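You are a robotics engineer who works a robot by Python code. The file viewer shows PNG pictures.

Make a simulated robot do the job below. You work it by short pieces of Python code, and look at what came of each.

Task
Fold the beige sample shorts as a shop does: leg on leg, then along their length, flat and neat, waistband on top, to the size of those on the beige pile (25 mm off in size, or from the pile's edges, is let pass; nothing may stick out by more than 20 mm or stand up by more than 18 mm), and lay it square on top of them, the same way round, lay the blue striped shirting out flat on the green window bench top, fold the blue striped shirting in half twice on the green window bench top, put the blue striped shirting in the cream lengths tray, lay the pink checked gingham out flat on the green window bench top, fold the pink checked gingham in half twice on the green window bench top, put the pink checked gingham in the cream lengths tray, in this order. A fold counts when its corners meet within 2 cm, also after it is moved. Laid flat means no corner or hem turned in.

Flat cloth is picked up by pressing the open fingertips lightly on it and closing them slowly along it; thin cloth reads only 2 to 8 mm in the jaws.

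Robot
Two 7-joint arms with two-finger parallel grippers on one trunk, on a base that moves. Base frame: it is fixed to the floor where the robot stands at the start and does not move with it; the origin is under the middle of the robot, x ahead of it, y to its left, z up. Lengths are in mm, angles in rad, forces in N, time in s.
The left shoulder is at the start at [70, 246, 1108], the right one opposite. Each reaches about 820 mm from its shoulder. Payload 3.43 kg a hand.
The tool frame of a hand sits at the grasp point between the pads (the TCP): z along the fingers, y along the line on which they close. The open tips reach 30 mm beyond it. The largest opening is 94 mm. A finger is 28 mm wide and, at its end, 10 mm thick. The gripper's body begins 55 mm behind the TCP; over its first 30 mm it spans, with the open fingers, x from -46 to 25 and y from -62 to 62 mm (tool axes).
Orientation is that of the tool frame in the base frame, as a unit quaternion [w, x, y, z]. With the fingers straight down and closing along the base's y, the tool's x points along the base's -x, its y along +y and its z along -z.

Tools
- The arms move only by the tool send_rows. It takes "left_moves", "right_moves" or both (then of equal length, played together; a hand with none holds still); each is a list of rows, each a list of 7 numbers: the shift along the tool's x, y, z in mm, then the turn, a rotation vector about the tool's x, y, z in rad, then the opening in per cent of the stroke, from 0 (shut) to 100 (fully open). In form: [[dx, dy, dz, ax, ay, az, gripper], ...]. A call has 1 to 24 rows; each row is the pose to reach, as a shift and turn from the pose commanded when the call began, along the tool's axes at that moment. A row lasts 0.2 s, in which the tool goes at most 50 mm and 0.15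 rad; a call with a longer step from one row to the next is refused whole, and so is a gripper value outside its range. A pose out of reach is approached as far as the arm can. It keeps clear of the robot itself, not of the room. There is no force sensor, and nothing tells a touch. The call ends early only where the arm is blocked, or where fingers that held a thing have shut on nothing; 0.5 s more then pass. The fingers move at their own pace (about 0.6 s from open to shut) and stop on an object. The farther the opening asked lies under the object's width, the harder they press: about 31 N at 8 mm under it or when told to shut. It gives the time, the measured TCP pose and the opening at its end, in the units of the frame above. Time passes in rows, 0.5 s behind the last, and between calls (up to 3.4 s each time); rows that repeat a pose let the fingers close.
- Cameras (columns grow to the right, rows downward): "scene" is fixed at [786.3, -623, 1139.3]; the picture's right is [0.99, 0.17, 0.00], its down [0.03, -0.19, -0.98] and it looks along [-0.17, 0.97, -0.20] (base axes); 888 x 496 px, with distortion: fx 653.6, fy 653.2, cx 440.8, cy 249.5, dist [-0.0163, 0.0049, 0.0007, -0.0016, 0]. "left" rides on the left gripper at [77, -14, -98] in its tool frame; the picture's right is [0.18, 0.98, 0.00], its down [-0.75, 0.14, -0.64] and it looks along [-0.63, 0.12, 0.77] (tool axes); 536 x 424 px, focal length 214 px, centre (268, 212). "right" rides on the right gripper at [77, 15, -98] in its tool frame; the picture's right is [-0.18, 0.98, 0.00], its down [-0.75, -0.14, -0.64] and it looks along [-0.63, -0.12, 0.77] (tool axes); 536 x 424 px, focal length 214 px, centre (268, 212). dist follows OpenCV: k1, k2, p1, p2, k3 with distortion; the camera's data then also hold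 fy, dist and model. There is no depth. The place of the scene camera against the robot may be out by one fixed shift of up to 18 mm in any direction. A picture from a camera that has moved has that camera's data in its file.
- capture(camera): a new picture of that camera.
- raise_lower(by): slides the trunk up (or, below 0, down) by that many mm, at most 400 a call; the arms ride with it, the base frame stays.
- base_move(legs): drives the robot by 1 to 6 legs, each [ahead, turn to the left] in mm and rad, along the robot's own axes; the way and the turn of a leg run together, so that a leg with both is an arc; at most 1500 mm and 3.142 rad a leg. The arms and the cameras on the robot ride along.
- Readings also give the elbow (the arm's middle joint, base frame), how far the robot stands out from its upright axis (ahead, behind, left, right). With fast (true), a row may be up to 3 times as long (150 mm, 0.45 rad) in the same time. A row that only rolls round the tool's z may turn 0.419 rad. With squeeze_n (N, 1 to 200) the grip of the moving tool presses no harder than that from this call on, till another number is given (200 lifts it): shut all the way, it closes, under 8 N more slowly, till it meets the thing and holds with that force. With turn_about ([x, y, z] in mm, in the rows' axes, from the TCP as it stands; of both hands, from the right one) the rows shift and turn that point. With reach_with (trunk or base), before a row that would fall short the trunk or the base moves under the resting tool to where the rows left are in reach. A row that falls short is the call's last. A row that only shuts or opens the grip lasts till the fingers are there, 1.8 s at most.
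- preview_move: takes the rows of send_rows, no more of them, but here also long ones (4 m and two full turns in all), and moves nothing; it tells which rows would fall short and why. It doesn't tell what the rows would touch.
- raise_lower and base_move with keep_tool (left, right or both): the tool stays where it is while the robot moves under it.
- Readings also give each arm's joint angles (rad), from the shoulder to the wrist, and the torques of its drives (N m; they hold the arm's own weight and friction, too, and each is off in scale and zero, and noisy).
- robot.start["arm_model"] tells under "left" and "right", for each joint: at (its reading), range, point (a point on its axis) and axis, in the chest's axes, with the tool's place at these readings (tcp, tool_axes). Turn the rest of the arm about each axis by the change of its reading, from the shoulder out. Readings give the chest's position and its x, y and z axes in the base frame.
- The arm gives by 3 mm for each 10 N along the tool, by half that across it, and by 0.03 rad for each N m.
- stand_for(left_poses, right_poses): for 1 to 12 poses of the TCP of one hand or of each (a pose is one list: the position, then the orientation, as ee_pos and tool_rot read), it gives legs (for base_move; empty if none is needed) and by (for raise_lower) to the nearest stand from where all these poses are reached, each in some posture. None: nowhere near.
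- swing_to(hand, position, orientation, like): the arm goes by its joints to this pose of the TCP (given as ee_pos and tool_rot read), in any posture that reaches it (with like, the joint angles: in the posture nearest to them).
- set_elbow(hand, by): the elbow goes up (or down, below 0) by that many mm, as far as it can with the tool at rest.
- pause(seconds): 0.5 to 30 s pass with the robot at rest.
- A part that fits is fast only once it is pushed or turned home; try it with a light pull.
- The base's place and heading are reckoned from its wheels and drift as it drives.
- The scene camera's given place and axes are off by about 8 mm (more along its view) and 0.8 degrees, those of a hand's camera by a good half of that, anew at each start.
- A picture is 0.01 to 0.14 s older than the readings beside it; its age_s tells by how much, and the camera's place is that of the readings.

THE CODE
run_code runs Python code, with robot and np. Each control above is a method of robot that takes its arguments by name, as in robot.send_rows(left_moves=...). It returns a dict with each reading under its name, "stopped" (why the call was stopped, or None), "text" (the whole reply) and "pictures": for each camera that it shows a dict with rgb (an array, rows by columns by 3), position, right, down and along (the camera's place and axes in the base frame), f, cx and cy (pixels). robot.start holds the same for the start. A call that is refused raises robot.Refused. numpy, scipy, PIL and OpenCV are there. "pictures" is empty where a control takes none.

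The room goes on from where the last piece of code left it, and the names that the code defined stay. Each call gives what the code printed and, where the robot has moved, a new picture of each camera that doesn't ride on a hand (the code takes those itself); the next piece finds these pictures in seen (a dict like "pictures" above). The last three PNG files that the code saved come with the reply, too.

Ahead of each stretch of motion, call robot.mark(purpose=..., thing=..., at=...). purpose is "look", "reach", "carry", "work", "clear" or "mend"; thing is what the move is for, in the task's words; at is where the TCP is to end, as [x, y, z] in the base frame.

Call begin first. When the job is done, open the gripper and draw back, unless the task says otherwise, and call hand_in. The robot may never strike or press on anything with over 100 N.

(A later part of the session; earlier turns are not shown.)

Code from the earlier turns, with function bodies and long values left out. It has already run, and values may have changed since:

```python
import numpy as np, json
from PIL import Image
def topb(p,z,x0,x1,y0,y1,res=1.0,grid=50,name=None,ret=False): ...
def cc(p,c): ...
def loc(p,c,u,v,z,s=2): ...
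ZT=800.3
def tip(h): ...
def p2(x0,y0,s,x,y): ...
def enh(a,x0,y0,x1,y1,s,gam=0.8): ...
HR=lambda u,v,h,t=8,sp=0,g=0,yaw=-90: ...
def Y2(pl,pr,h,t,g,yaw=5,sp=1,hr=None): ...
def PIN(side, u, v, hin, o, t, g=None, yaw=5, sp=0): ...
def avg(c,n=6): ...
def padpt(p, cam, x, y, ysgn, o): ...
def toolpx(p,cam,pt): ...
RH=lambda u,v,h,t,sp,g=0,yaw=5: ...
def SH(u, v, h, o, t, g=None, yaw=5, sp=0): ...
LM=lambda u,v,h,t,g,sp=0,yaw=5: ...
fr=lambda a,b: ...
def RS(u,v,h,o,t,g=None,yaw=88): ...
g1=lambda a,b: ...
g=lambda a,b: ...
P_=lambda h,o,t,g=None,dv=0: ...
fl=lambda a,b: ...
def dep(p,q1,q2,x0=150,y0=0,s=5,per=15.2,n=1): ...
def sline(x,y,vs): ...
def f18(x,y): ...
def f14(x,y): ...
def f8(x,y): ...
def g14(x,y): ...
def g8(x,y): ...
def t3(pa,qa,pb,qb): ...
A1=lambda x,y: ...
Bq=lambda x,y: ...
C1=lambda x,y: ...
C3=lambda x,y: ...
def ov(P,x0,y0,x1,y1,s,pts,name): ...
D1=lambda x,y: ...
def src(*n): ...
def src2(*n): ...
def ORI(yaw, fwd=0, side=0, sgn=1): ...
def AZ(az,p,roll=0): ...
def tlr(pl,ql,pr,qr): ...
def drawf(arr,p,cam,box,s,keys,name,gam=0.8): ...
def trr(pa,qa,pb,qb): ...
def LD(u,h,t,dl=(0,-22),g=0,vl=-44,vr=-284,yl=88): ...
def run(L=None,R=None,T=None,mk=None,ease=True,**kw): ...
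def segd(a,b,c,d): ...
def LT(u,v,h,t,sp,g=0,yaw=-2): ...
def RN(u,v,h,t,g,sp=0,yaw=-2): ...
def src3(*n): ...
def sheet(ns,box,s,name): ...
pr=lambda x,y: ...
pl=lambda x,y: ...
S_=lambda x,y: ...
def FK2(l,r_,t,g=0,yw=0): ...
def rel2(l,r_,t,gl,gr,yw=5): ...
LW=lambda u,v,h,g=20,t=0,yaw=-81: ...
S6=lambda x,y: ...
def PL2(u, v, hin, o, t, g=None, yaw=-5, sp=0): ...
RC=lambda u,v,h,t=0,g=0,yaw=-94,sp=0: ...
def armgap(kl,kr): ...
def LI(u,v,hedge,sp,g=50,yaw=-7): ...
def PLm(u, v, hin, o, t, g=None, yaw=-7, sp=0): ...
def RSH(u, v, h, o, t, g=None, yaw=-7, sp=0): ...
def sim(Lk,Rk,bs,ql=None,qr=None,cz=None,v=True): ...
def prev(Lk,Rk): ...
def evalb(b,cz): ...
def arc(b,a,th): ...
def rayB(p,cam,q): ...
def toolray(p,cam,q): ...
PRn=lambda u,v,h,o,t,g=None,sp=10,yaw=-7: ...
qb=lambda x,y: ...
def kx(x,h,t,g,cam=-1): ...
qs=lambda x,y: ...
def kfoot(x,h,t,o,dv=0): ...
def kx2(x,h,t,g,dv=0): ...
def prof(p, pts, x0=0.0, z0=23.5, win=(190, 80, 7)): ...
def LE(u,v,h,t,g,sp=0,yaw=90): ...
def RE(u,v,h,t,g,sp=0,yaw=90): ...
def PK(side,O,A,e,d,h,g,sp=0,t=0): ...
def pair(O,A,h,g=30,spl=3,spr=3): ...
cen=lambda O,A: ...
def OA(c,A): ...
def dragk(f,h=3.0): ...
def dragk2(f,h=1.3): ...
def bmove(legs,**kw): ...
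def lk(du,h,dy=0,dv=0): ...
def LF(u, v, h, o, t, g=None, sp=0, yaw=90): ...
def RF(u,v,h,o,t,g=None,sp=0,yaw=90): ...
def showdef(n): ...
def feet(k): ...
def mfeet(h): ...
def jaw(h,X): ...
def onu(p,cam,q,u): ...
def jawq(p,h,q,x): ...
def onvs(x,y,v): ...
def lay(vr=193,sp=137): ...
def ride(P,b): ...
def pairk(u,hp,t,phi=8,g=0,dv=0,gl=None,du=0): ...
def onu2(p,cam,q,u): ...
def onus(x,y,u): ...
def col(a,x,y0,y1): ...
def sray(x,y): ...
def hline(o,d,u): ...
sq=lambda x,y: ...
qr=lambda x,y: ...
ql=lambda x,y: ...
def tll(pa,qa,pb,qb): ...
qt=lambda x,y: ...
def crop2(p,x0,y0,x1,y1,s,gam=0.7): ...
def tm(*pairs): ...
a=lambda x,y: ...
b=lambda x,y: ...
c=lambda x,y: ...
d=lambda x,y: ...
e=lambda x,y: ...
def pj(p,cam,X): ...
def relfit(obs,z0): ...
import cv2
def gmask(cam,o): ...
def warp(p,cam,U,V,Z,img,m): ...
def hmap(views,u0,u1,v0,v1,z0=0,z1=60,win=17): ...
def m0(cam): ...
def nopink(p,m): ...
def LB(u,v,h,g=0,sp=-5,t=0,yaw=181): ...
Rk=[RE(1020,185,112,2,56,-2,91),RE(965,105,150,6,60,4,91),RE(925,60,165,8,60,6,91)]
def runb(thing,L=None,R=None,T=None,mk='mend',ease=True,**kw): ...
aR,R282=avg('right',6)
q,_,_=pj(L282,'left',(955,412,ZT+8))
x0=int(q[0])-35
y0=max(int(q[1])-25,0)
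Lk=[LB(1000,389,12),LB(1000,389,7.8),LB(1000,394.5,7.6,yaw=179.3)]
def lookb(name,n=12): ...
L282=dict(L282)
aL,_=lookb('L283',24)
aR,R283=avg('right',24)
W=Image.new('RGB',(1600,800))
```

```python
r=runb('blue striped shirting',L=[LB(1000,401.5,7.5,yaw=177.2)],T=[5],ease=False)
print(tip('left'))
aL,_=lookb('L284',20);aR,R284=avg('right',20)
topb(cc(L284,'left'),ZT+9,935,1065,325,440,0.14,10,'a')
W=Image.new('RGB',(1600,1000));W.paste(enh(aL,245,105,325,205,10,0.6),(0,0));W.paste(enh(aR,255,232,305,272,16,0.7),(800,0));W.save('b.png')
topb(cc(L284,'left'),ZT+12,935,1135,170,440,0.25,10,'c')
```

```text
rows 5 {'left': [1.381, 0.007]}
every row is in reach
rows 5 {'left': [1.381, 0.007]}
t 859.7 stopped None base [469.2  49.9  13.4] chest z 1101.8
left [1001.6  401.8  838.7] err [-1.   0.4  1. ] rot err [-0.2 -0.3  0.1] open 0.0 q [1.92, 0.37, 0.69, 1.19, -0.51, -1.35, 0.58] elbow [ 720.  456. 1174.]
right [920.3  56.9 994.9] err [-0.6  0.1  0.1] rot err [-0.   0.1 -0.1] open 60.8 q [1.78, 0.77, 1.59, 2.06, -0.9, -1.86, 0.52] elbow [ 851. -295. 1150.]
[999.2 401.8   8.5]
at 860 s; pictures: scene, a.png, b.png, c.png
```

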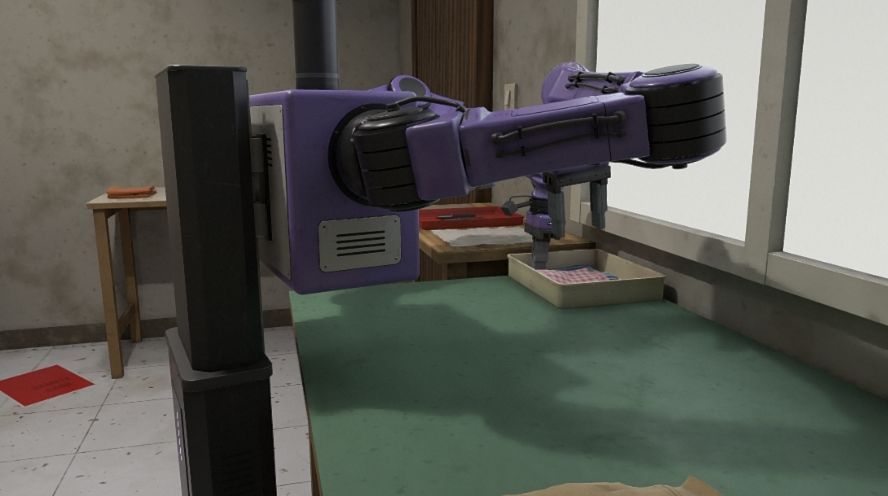

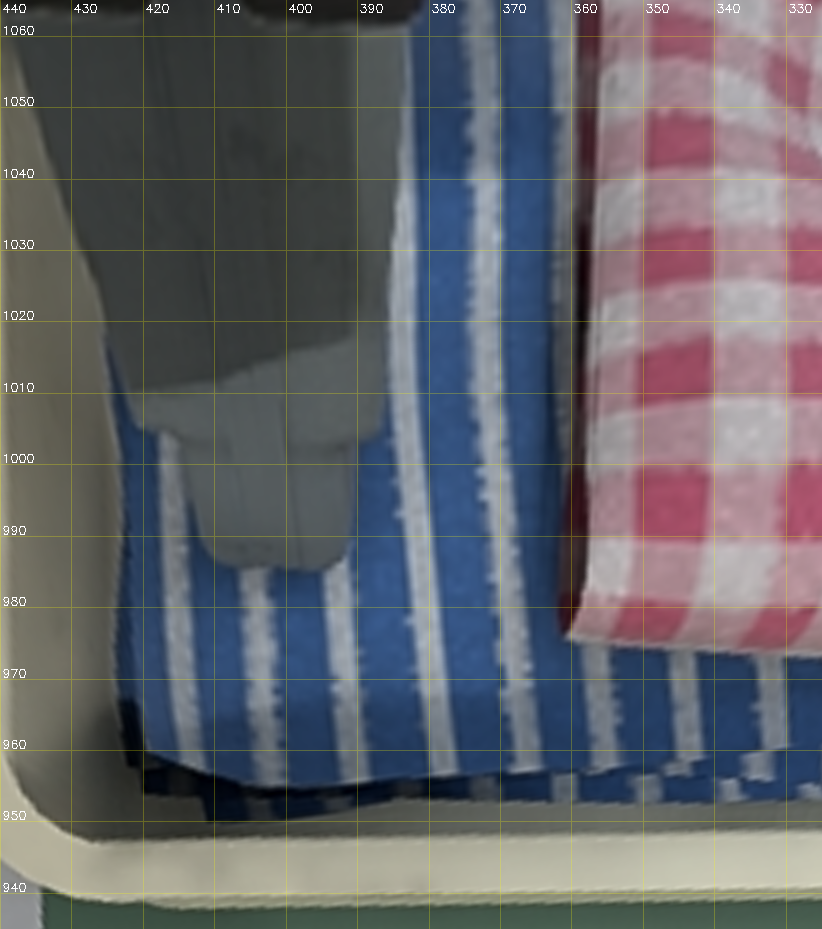

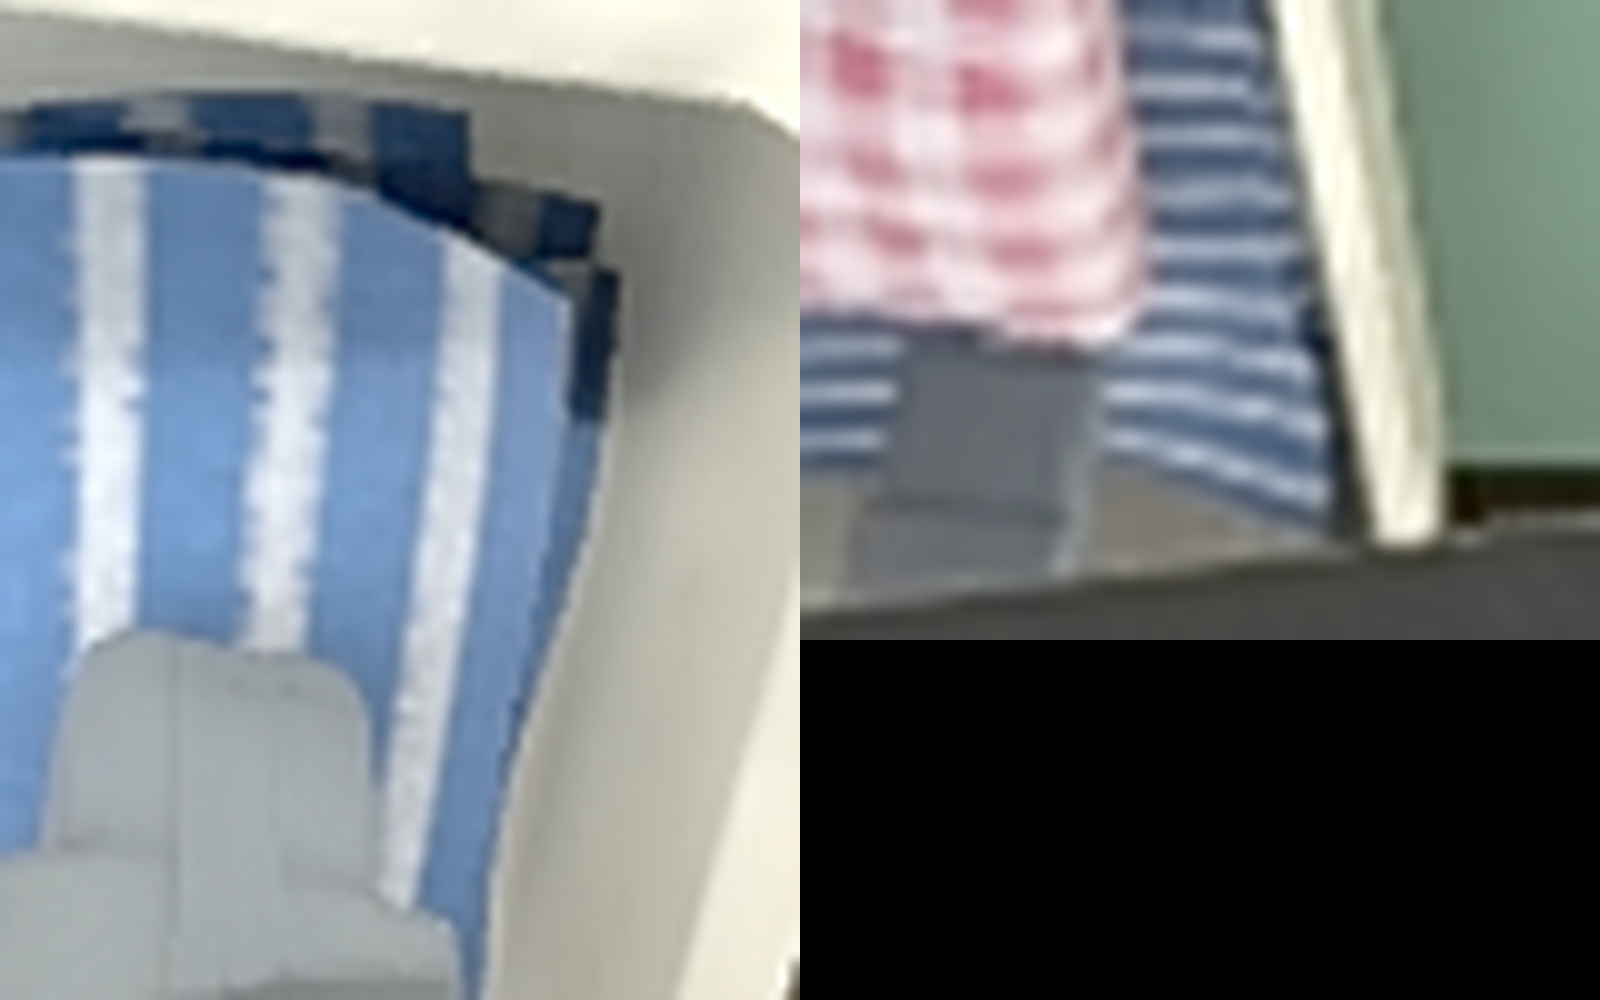

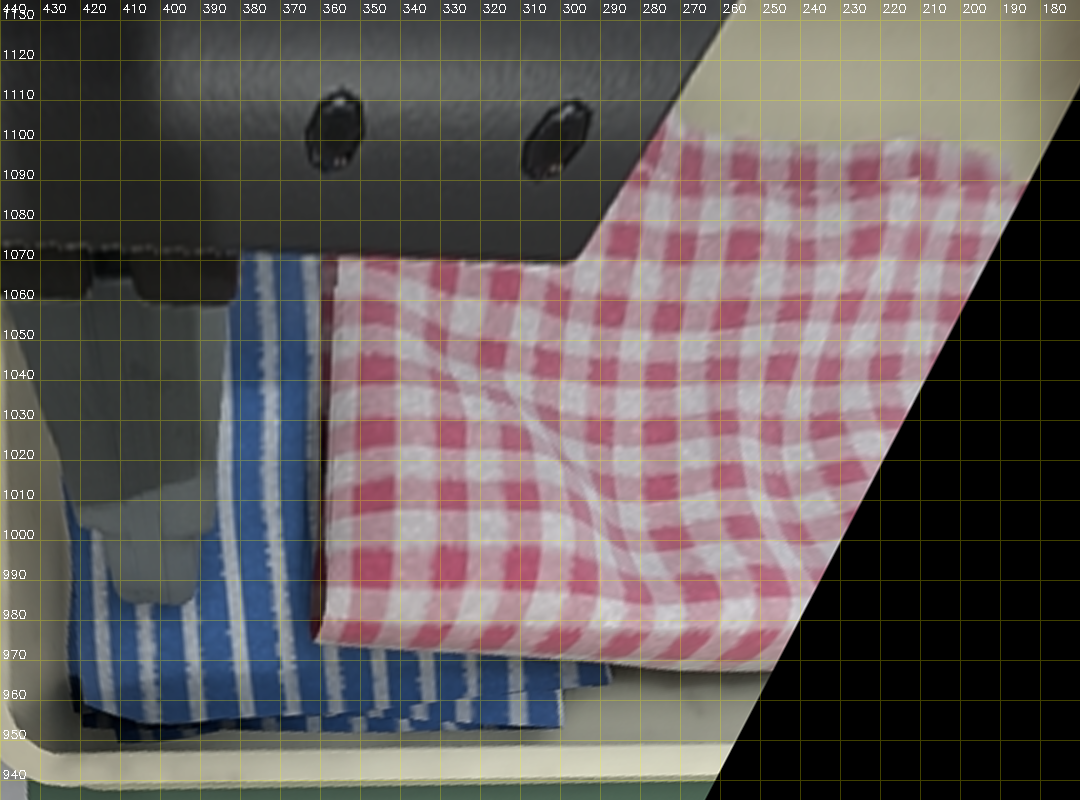

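```python
r=runb('blue striped shirting',L=[LB(1000,401.5,14,yaw=177.2),LB(1000,394,34,yaw=179)],T=[2,3],mk='clear')
print(tip('left'))
aL,_=lookb('L285',20);aR,R285=avg('right',20)
topb(cc(L285,'left'),ZT+9,935,1065,325,440,0.14,10,'a')
W=Image.new('RGB',(1600,1000));W.paste(enh(aL,250,98,330,198,10,0.6),(0,0));W.paste(enh(aR,255,232,305,272,16,0.7),(800,0));W.save('b.png')
```

```text
rows 5 {'left': [8.755, 0.014]}
every row is in reach
rows 5 {'left': [8.755, 0.014]}
t 861.3 stopped None base [469.2  49.9  13.4] chest z 1101.8
left [1002.2  394.1  864. ] err [-0.4  0.2 -0.2] rot err [-0.1  0.1  0. ] open 0.0 q [1.97, 0.36, 0.68, 1.21, -0.46, -1.4, 0.64] elbow [ 718.  453. 1189.]
right [920.5  57.  994.8] err [-0.5  0.2 -0. ] rot err [-0.   0.1 -0.1] open 60.8 q [1.78, 0.77, 1.59, 2.06, -0.9, -1.86, 0.52] elbow [ 851. -295. 1150.]
[999.6 394.1  33.8]
at 861 s; pictures: scene, a.png, b.png
```

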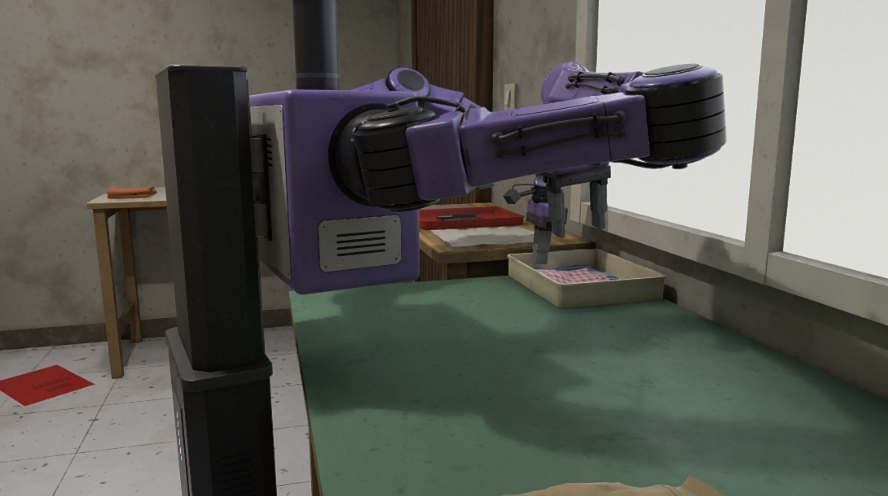

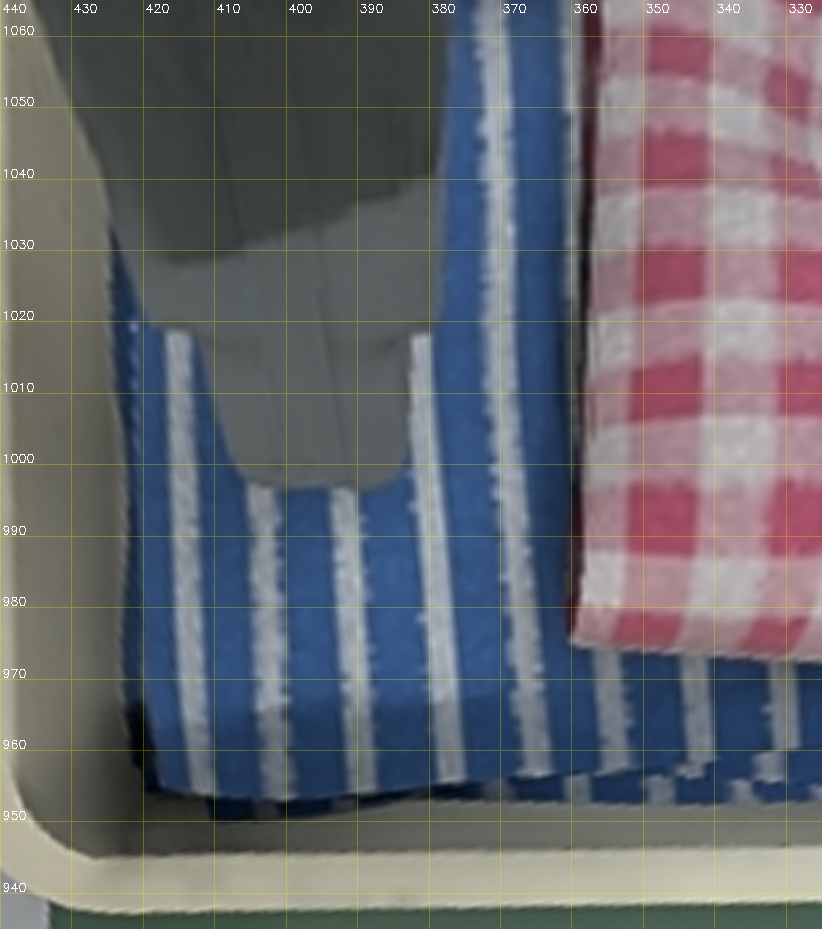

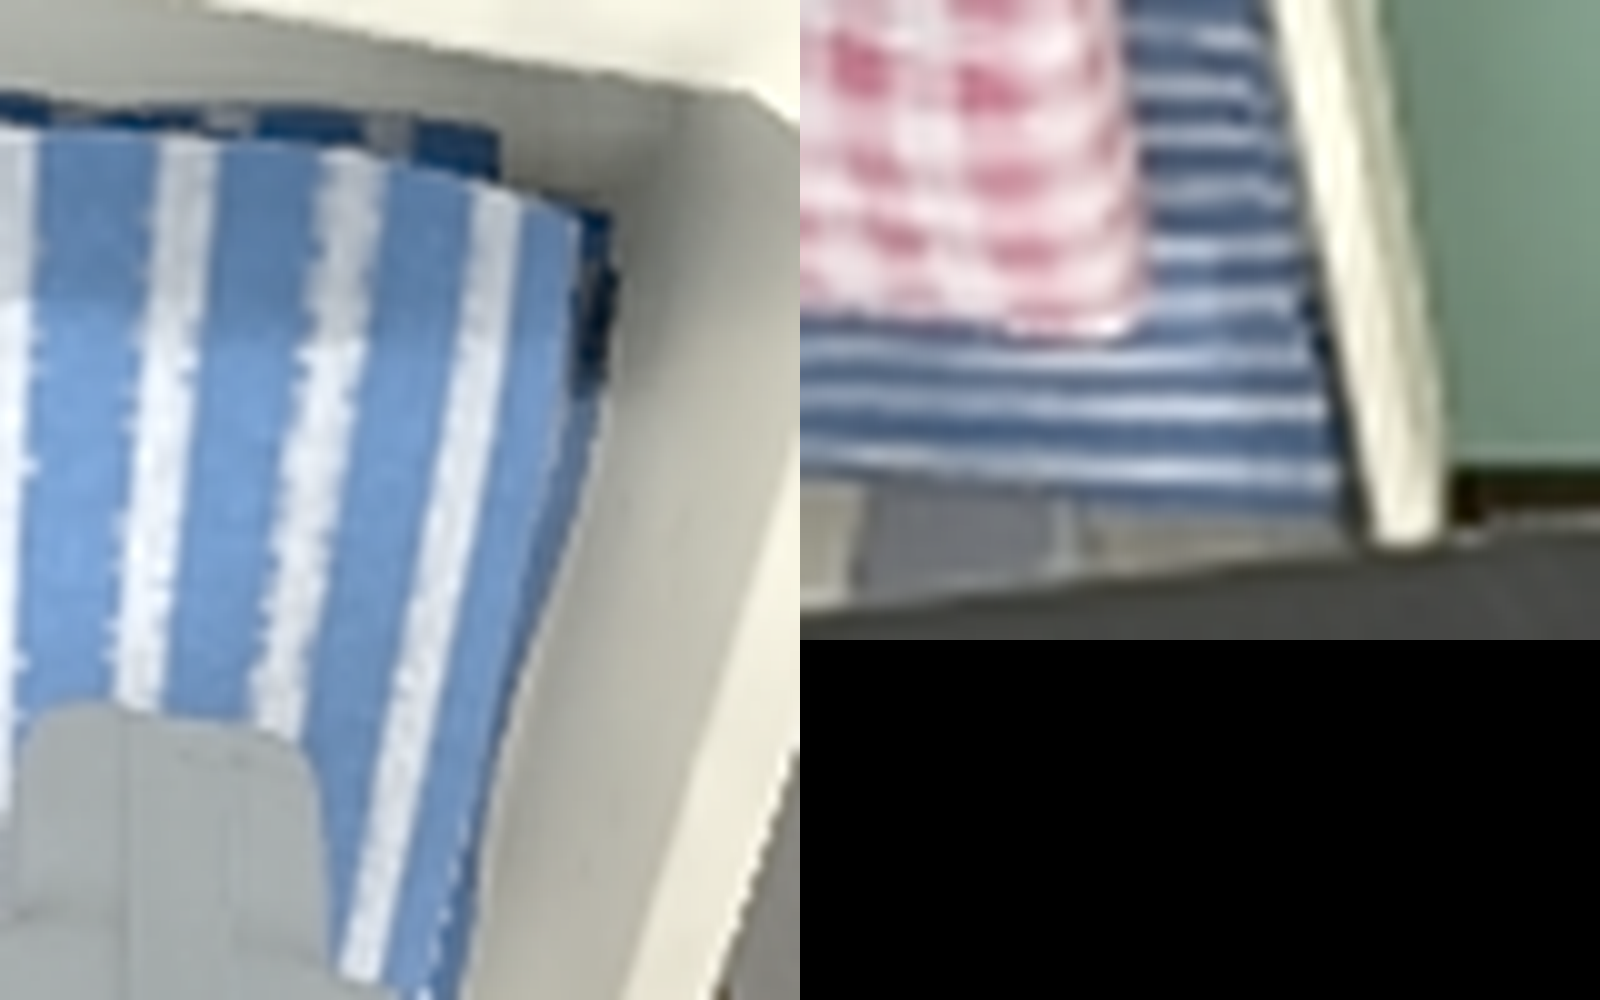

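```python
qr=lambda x,y:p2(255,232,16,x,y)
print('before B4',tlr(L282,p2(255,100,10,478,182),R282,qr(533,432)))
print('now B4',tlr(L285,p2(250,98,10,578,222),R285,qr(540,520)))
for nm,qa,qb in[('B3',(498,130),(470,112)),('B1',(612,213),(602,203)),('B2',(620,278),(622,272))]:
    print(nm,[(z,loc(L285,'left',*p2(250,98,10,*qa),ZT+z)[:2].tolist()) for z in(4,10,16)],tm((L285,p2(250,98,10,*qa)),(L284,p2(245,105,10,*qb))))
for nm,qa in[('B3',(478,140)),('B1',(624,232)),('B2',(634,284))]:
    print('before',nm,[(z,loc(L282,'left',*p2(255,100,10,*qa),ZT+z)[:2].tolist()) for z in(4,10,16)])
aL,_=lookb('L285',30)
enh(aL,285,103,320,143,25,0.45).save('a.png');enh(aL,110,70,330,150,7,0.55).save('b.png')
```

```text
before B4 (array([953.2, 407.2,  14.3]), [0.8, 0.8])
now B4 (array([952.9, 414.6,  23.1]), [0.2, 0.2])
B3 [(4, [950.9, 411.4]), (10, [950.0, 410.4]), (16, [949.2, 409.3])] (array([952.1, 412.9,  -3.4]), [0.2, 0.2])
B1 [(4, [955.0, 421.1]), (10, [954.0, 419.7]), (16, [953.0, 418.3])] (array([955.2, 421.5,   2.4]), [0.1, 0.1])
B2 [(4, [959.3, 422.9]), (10, [958.1, 421.5]), (16, [956.9, 420.0])] (array([961.5, 425.9,  -7.3]), [0.2, 0.2])
before B3 [(4, [951.4, 408.5]), (10, [950.5, 407.3]), (16, [949.6, 406.1])]
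before B1 [(4, [955.3, 420.6]), (10, [954.2, 419.0]), (16, [953.2, 417.4])]
before B2 [(4, [958.6, 422.5]), (10, [957.4, 420.8]), (16, [956.2, 419.1])]
at 861 s; pictures: a.png, b.png
```

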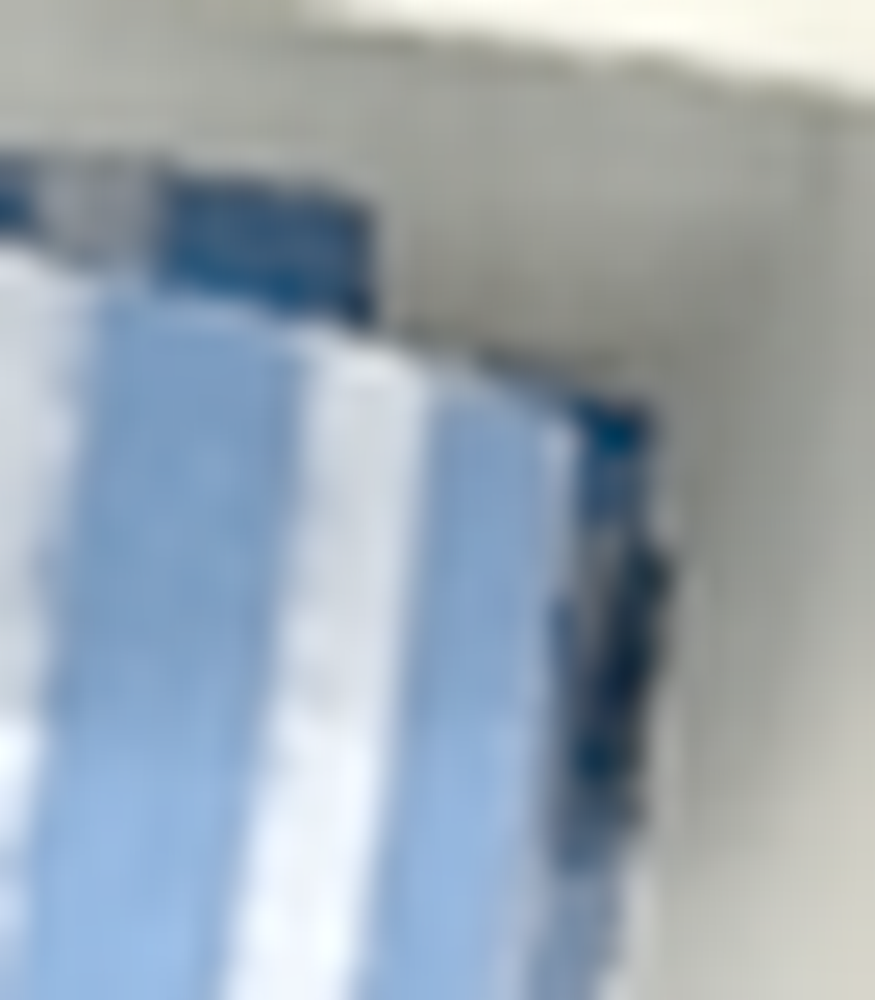

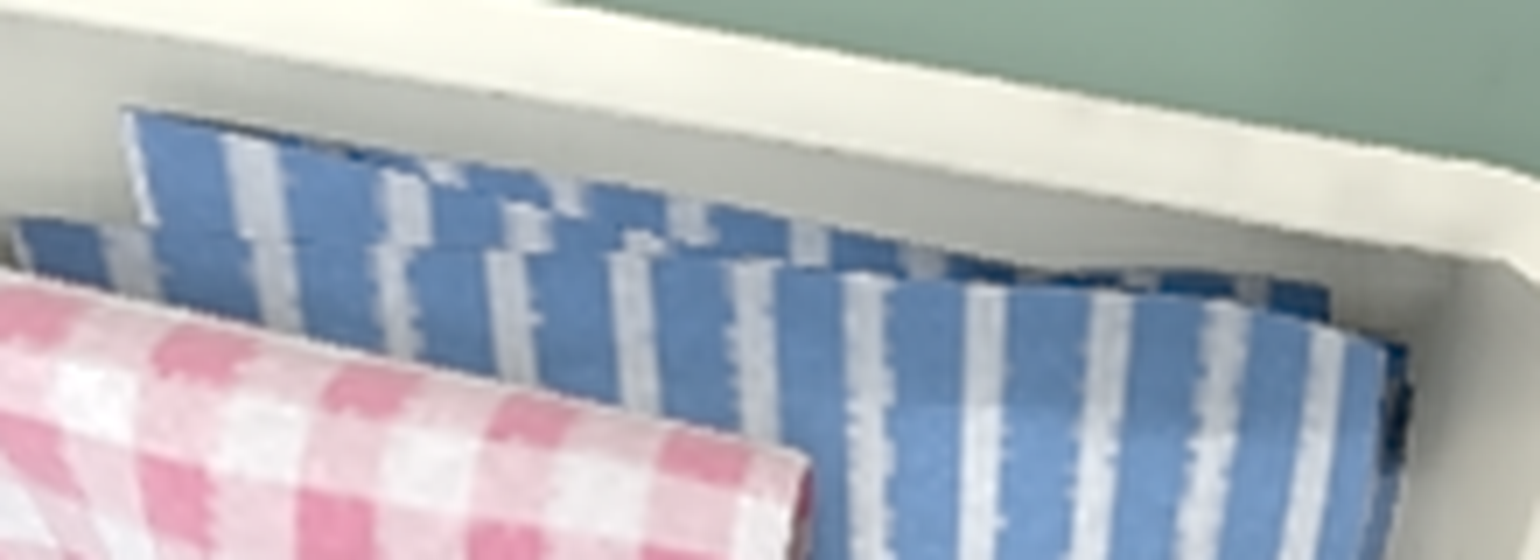

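```python
Lk=[LB(973,393.5,29,18,-2),LB(972,393.5,22,18,-2),LB(972,393.5,9.5,18,-2),LB(972,393.5,8.0,18,-2),LB(972,393.5,8.0,18,-2)]
r=runb('blue striped shirting',L=Lk,T=[3,1,7,1,1],ease=False)
print(tip('left'))
aL,_=lookb('L286',16);aR,R286=avg('right',16)
topb(cc(L286,'left'),ZT+9,935,1065,325,440,0.14,10,'a')
W=Image.new('RGB',(1600,1000));W.paste(enh(aL,170,120,330,230,5,0.6),(0,0));W.paste(enh(aR,255,232,305,272,16,0.7),(800,0));W.save('b.png')
```

```text
rows 13 {'left': [9.663, 0.021]}
every row is in reach
rows 13 {'left': [9.663, 0.021]}
t 864.1 stopped None base [469.2  49.9  13.4] chest z 1101.5
left [972.5 394.2 838.5] err [-0.6  0.7  0.2] rot err [-0.2  0.  -0. ] open 18.1 q [2.02, 0.45, 0.63, 1.42, -0.61, -1.2, 0.69] elbow [ 699.  473. 1198.]
right [920.4  56.9 994.9] err [-0.5  0.2  0.1] rot err [-0.   0.1 -0.1] open 60.8 q [1.78, 0.77, 1.59, 2.06, -0.9, -1.86, 0.52] elbow [ 851. -295. 1150.]
[971.4 394.1   8.2]
at 864 s; pictures: scene, a.png, b.png
```

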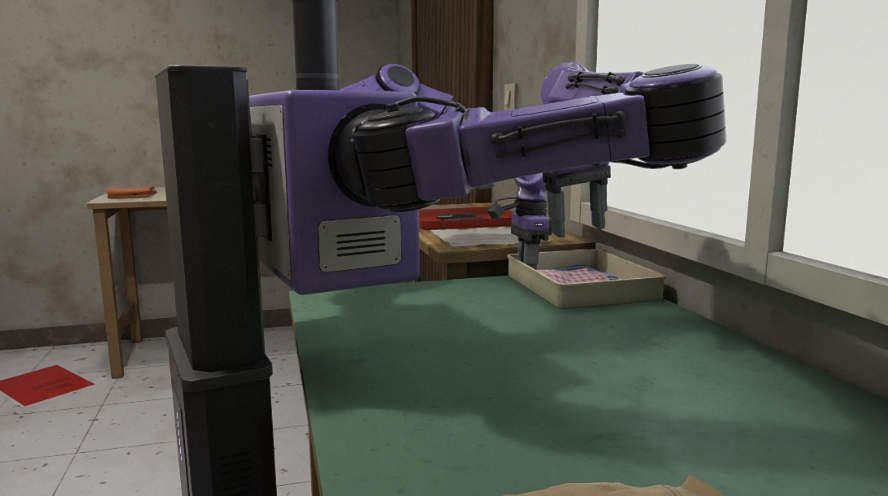

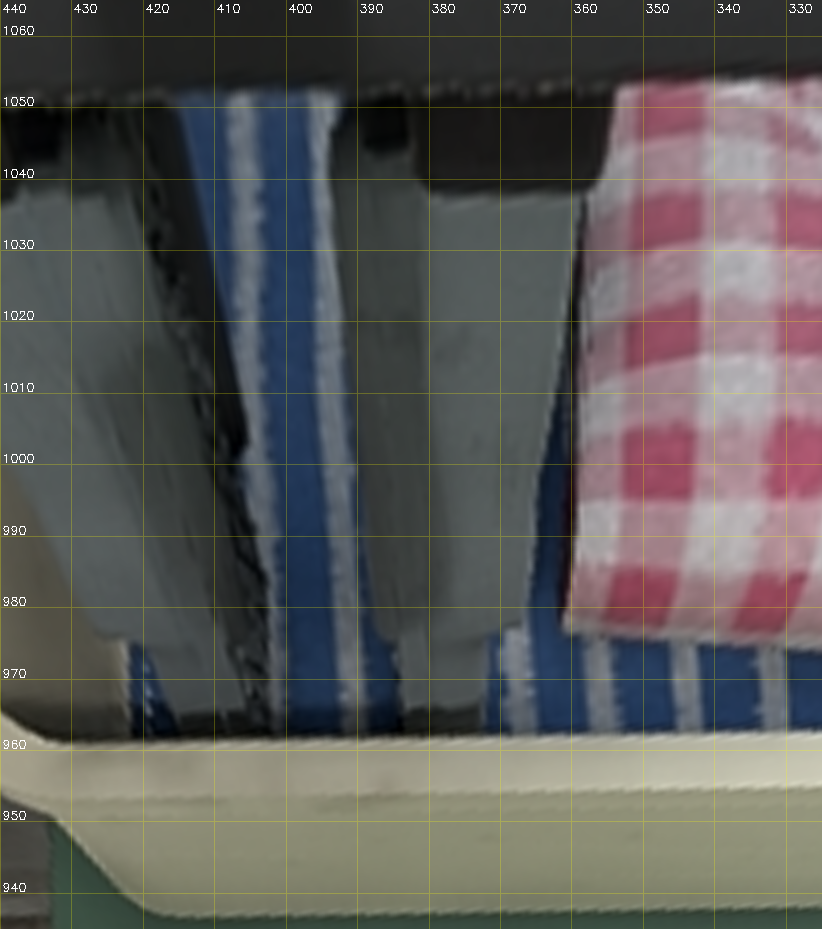

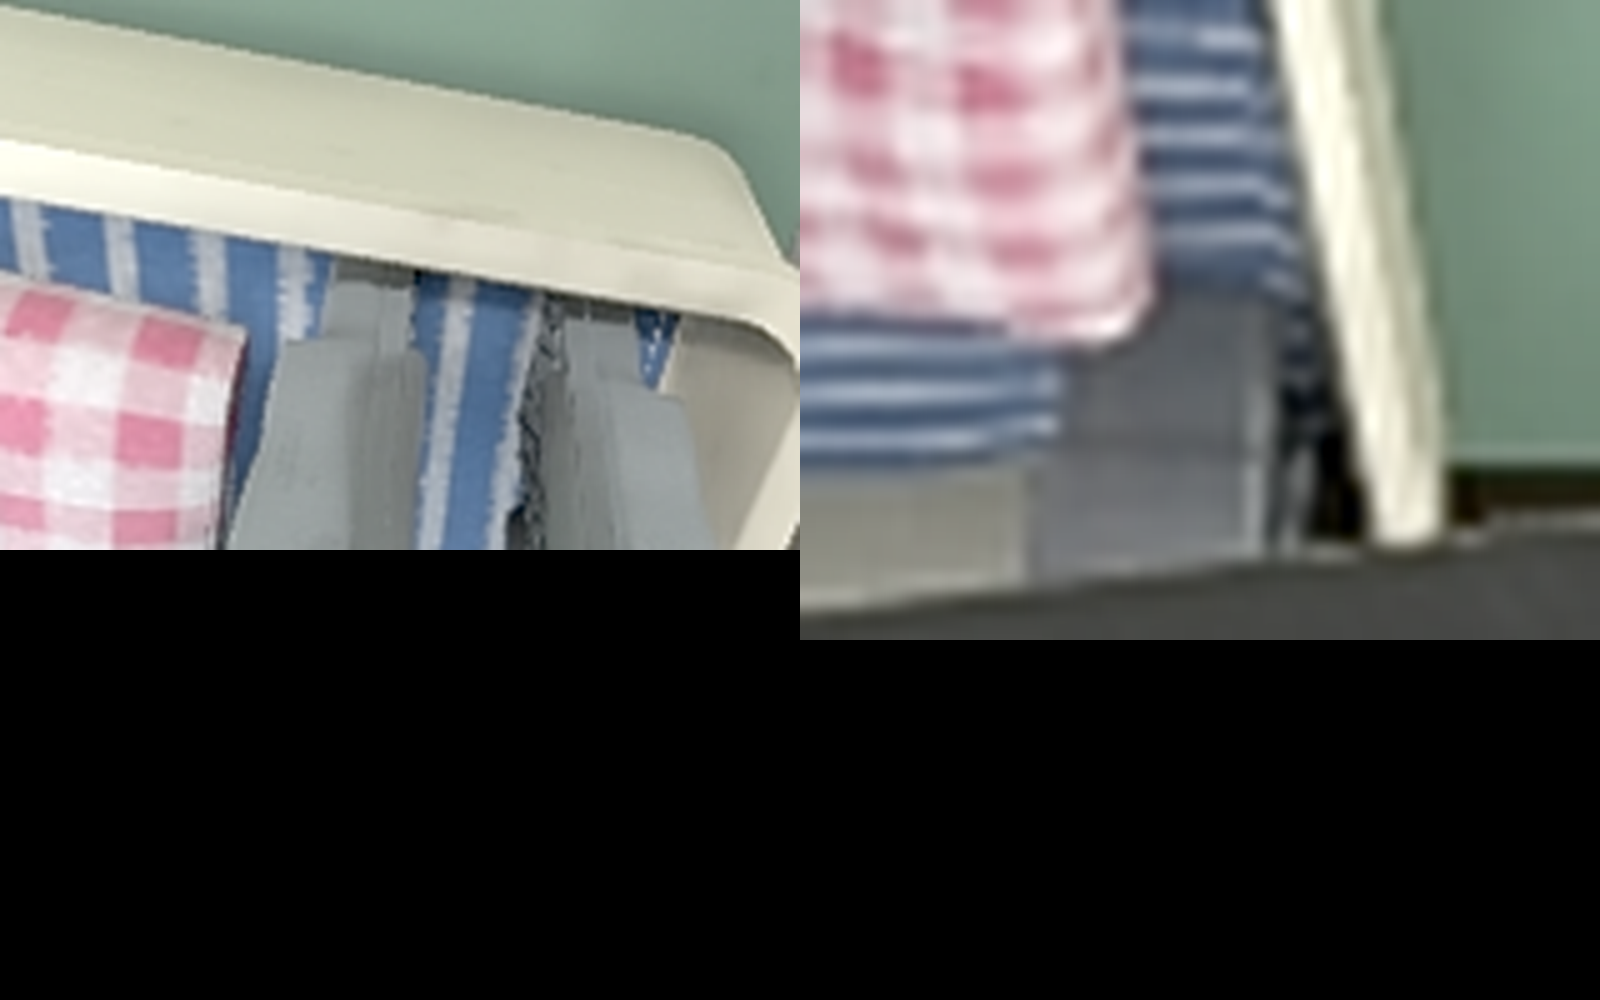

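```python
r=runb('blue striped shirting',L=[LB(972,393.5,16,18,-2),LB(980,392,32,18,-3),LB(1000,385,42,20,-5)],T=[2,2,3],mk='clear')
print(tip('left'))
aL,_=lookb('L287',24);aR,R287=avg('right',20)
topb(cc(L287,'left'),ZT+9,935,1065,275,440,0.16,10,'a')
q,_,_=pj(L287,'left',(955,412,ZT+8));x0=int(q[0])-45;y0=int(q[1])-20;print(x0,y0)
W=Image.new('RGB',(1600,1000));W.paste(enh(aL,x0,y0,x0+66,y0+83,12,0.55),(0,0));W.paste(enh(aR,255,232,305,272,16,0.7),(800,0));W.save('b.png')
```

```text
rows 7 {'left': [9.684, 0.014]}
every row is in reach
rows 7 {'left': [9.684, 0.014]}
t 866.0 stopped None base [469.2  49.9  13.4] chest z 1101.5
left [1001.7  385.3  871.9] err [-0.9  0.3 -0.3] rot err [-0.   0.1 -0. ] open 21.1 q [2.0, 0.35, 0.67, 1.22, -0.44, -1.4, 0.68] elbow [ 717.  448. 1196.]
right [920.4  57.2 994.9] err [-0.5  0.4  0.1] rot err [-0.   0.1 -0.1] open 60.8 q [1.78, 0.77, 1.59, 2.06, -0.9, -1.86, 0.52] elbow [ 851. -295. 1150.]
[999.1 385.3  41.7]
266 100
at 866 s; pictures: scene, a.png, b.png
```

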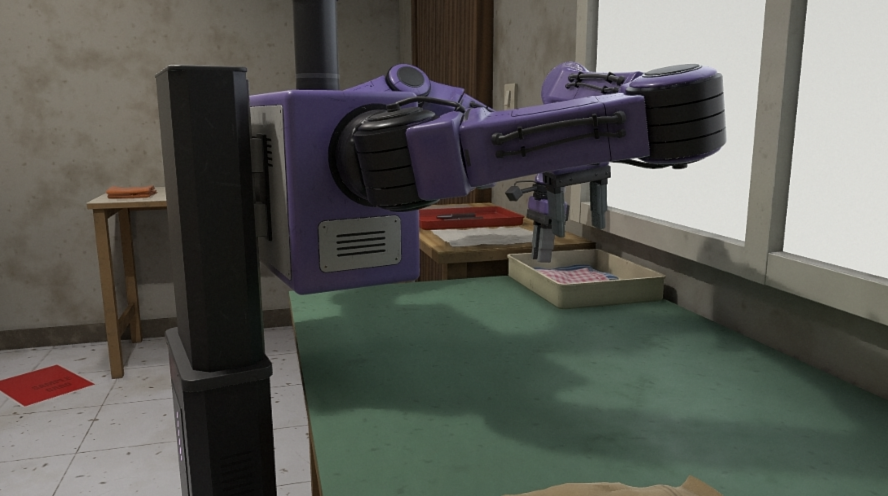

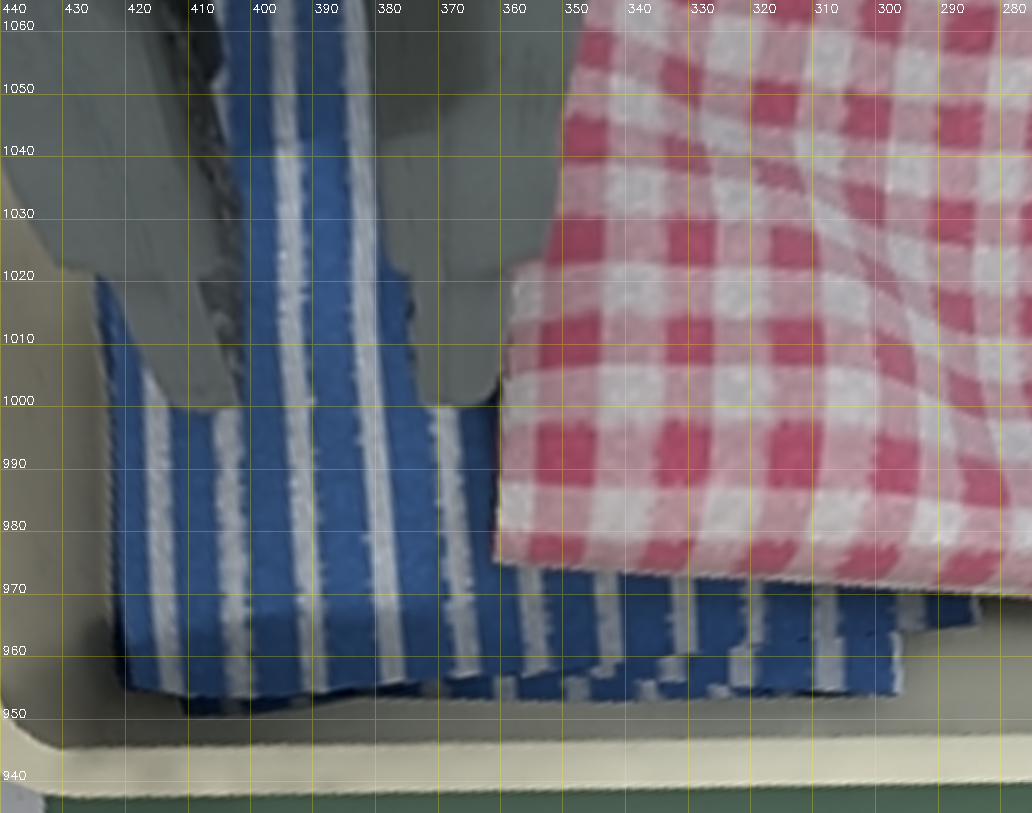

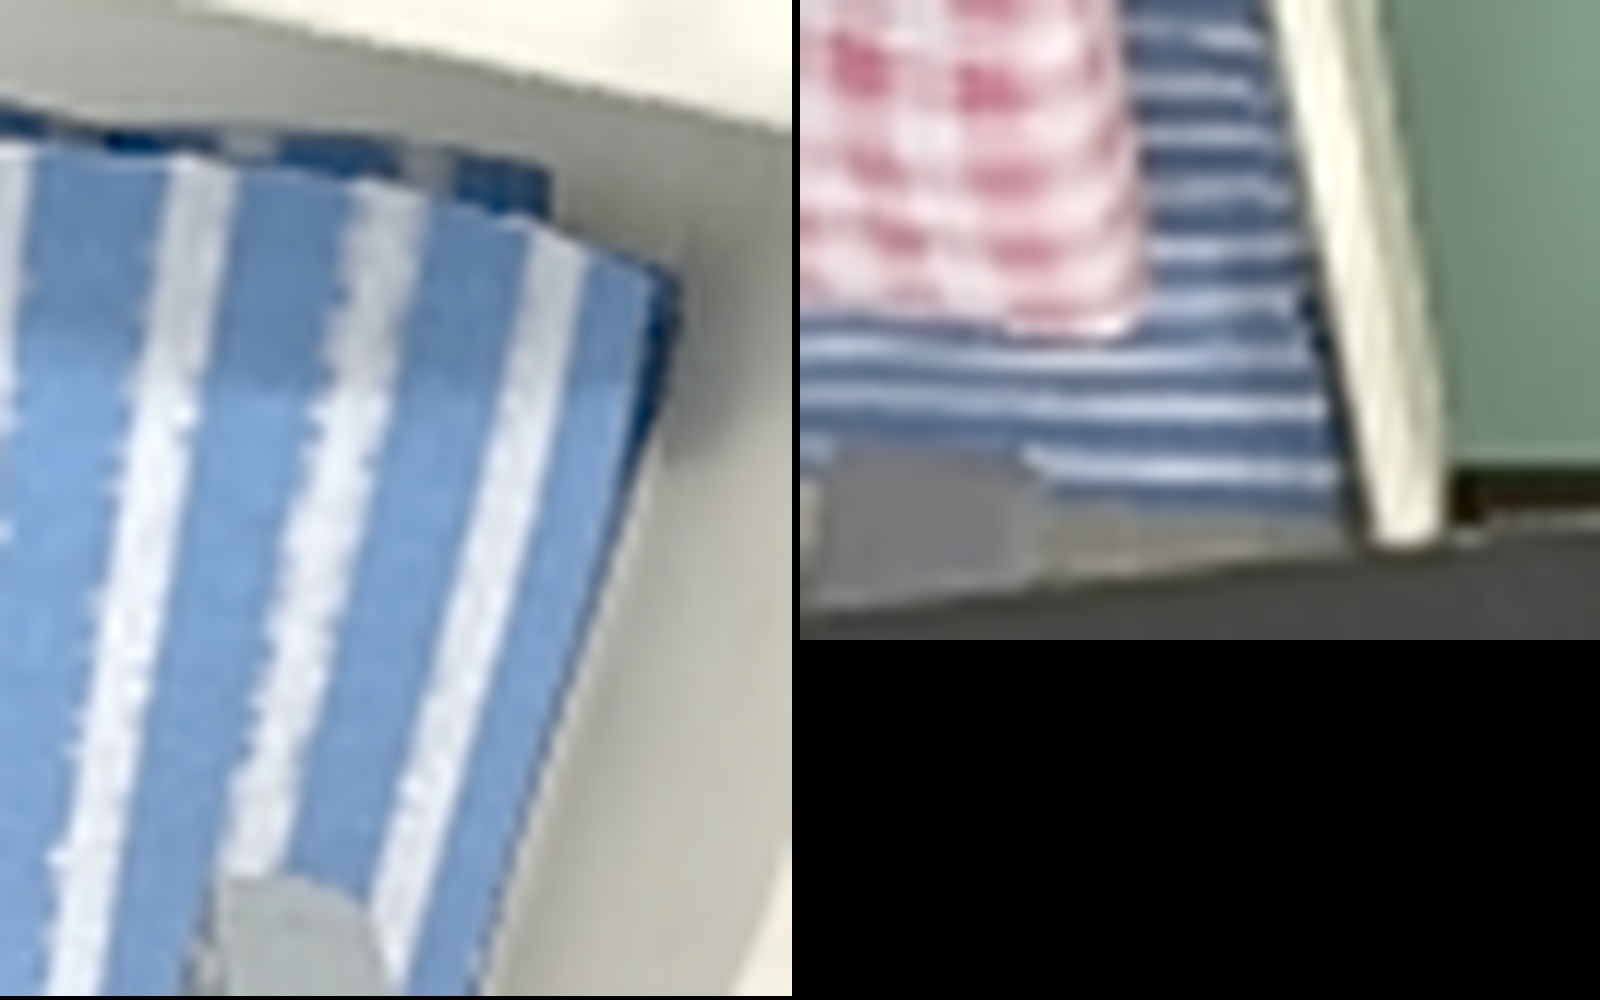

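```python
Lk=[LB(998,350,58,40,-4,1),LB(992,296,56,80,-3,2),LB(990,290,38,85,-2,2.3)]
r=runb('pink checked gingham',L=Lk[:2],T=[3,4])
print(tip('left'))
aL,_=lookb('L288',16)
enh(aL,0,0,536,300,2).save('a.png')
def fmask(p):
    r_=p['rgb'].astype(float);k=(r_[...,0]>r_[...,1]*1.12)&(r_[...,2]>r_[...,1]*1.0)
    return cv2.erode(cv2.morphologyEx(k.astype(np.uint8),cv2.MORPH_CLOSE,np.ones((11,11))),np.ones((2,2)))
U,V,H3,Q3=hmap([(p,'left',fmask(p)) for p in(L288,L287,L285,L284)],955,1120,165,375,5,40,13)
vs=list(range(185,366,12));print('     ',*['%4d'%v for v in vs])
for u in list(range(1110,1020,-15))+list(range(1020,970,-5)): print('%5d'%u,*[('%4d'%H3[u-955,v-165] if Q3[u-955,v-165]>0.6 else '   .') for v in vs])
topb(cc(L288,'left'),ZT+22,935,1135,160,440,0.26,10,'b')
```

```text
rows 7 {'left': [16.382, 0.009]}
every row is in reach
rows 7 {'left': [16.382, 0.009]}
t 867.9 stopped None base [469.2  49.9  13.4] chest z 1102.1
left [992.6 295.4 886.5] err [-1.   0.4  0.3] rot err [ 0.1 -0.1  0. ] open 79.9 q [2.08, 0.21, 0.7, 1.36, -0.46, -1.32, 0.88] elbow [ 725.  410. 1222.]
right [920.4  56.9 994.9] err [-0.5  0.2  0.1] rot err [-0.   0.1 -0.1] open 60.8 q [1.78, 0.77, 1.59, 2.06, -0.9, -1.86, 0.52] elbow [ 851. -295. 1150.]
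[991.  296.4  56.3]
       185  197  209  221  233  245  257  269  281  293  305  317  329  341  353  365
 1110    .    .    .    .    .    .    .    .    .    .    .    .    .    .    .    .
 1095    .    .    .    .    .    .    7    9   11   15   17   17   16    .    .    .
 1080    .    .    .    .    .    .   10   10   11   13   17   17   18   21    .    .
 1065    6    .    .    .    .    .    8    7    9   10   15   15   17   18    .    .
 1050    8    .    .    .    .    .    8    8    8   10   11   13   15   18    .    .
 1035    6    9    .    .    .    .   10   10    9   11   12   16   18   21    .    .
 1020    6   10   12    .    .    .   12   12   10   12    .   22   24   24    .    .
 1015    .   10   12   14    .    .   12   13   11   14    .   23   25   24    .    .
 1010    .   12   14   17    .    .   14   13   11    .    .   25   26   25    .    .
 1005    .   12    .   18    .    .   16   14   13    .   23   27   27   26    .    .
 1000    .    .    .   20    .    .   17   16   14    .   23   27   27   27    5    .
  995    .    .    .   21    .    .   19   18   16    .   25   28   28   28    .    .
  990    .    .    .   25   23   20   22   20   19   22   26   29   28   28    5    .
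  985    .    .    .   26   24   23   22   23   21   23   26   29   29   29   25    .
  980    .    .    .   26   24   24   24   24   23   24   27   28   28   28   24    .
  975    .    .    .   24   22   23   23   23   23   23   24   26   28   30    .    .
at 868 s; pictures: scene, a.png, b.png
```

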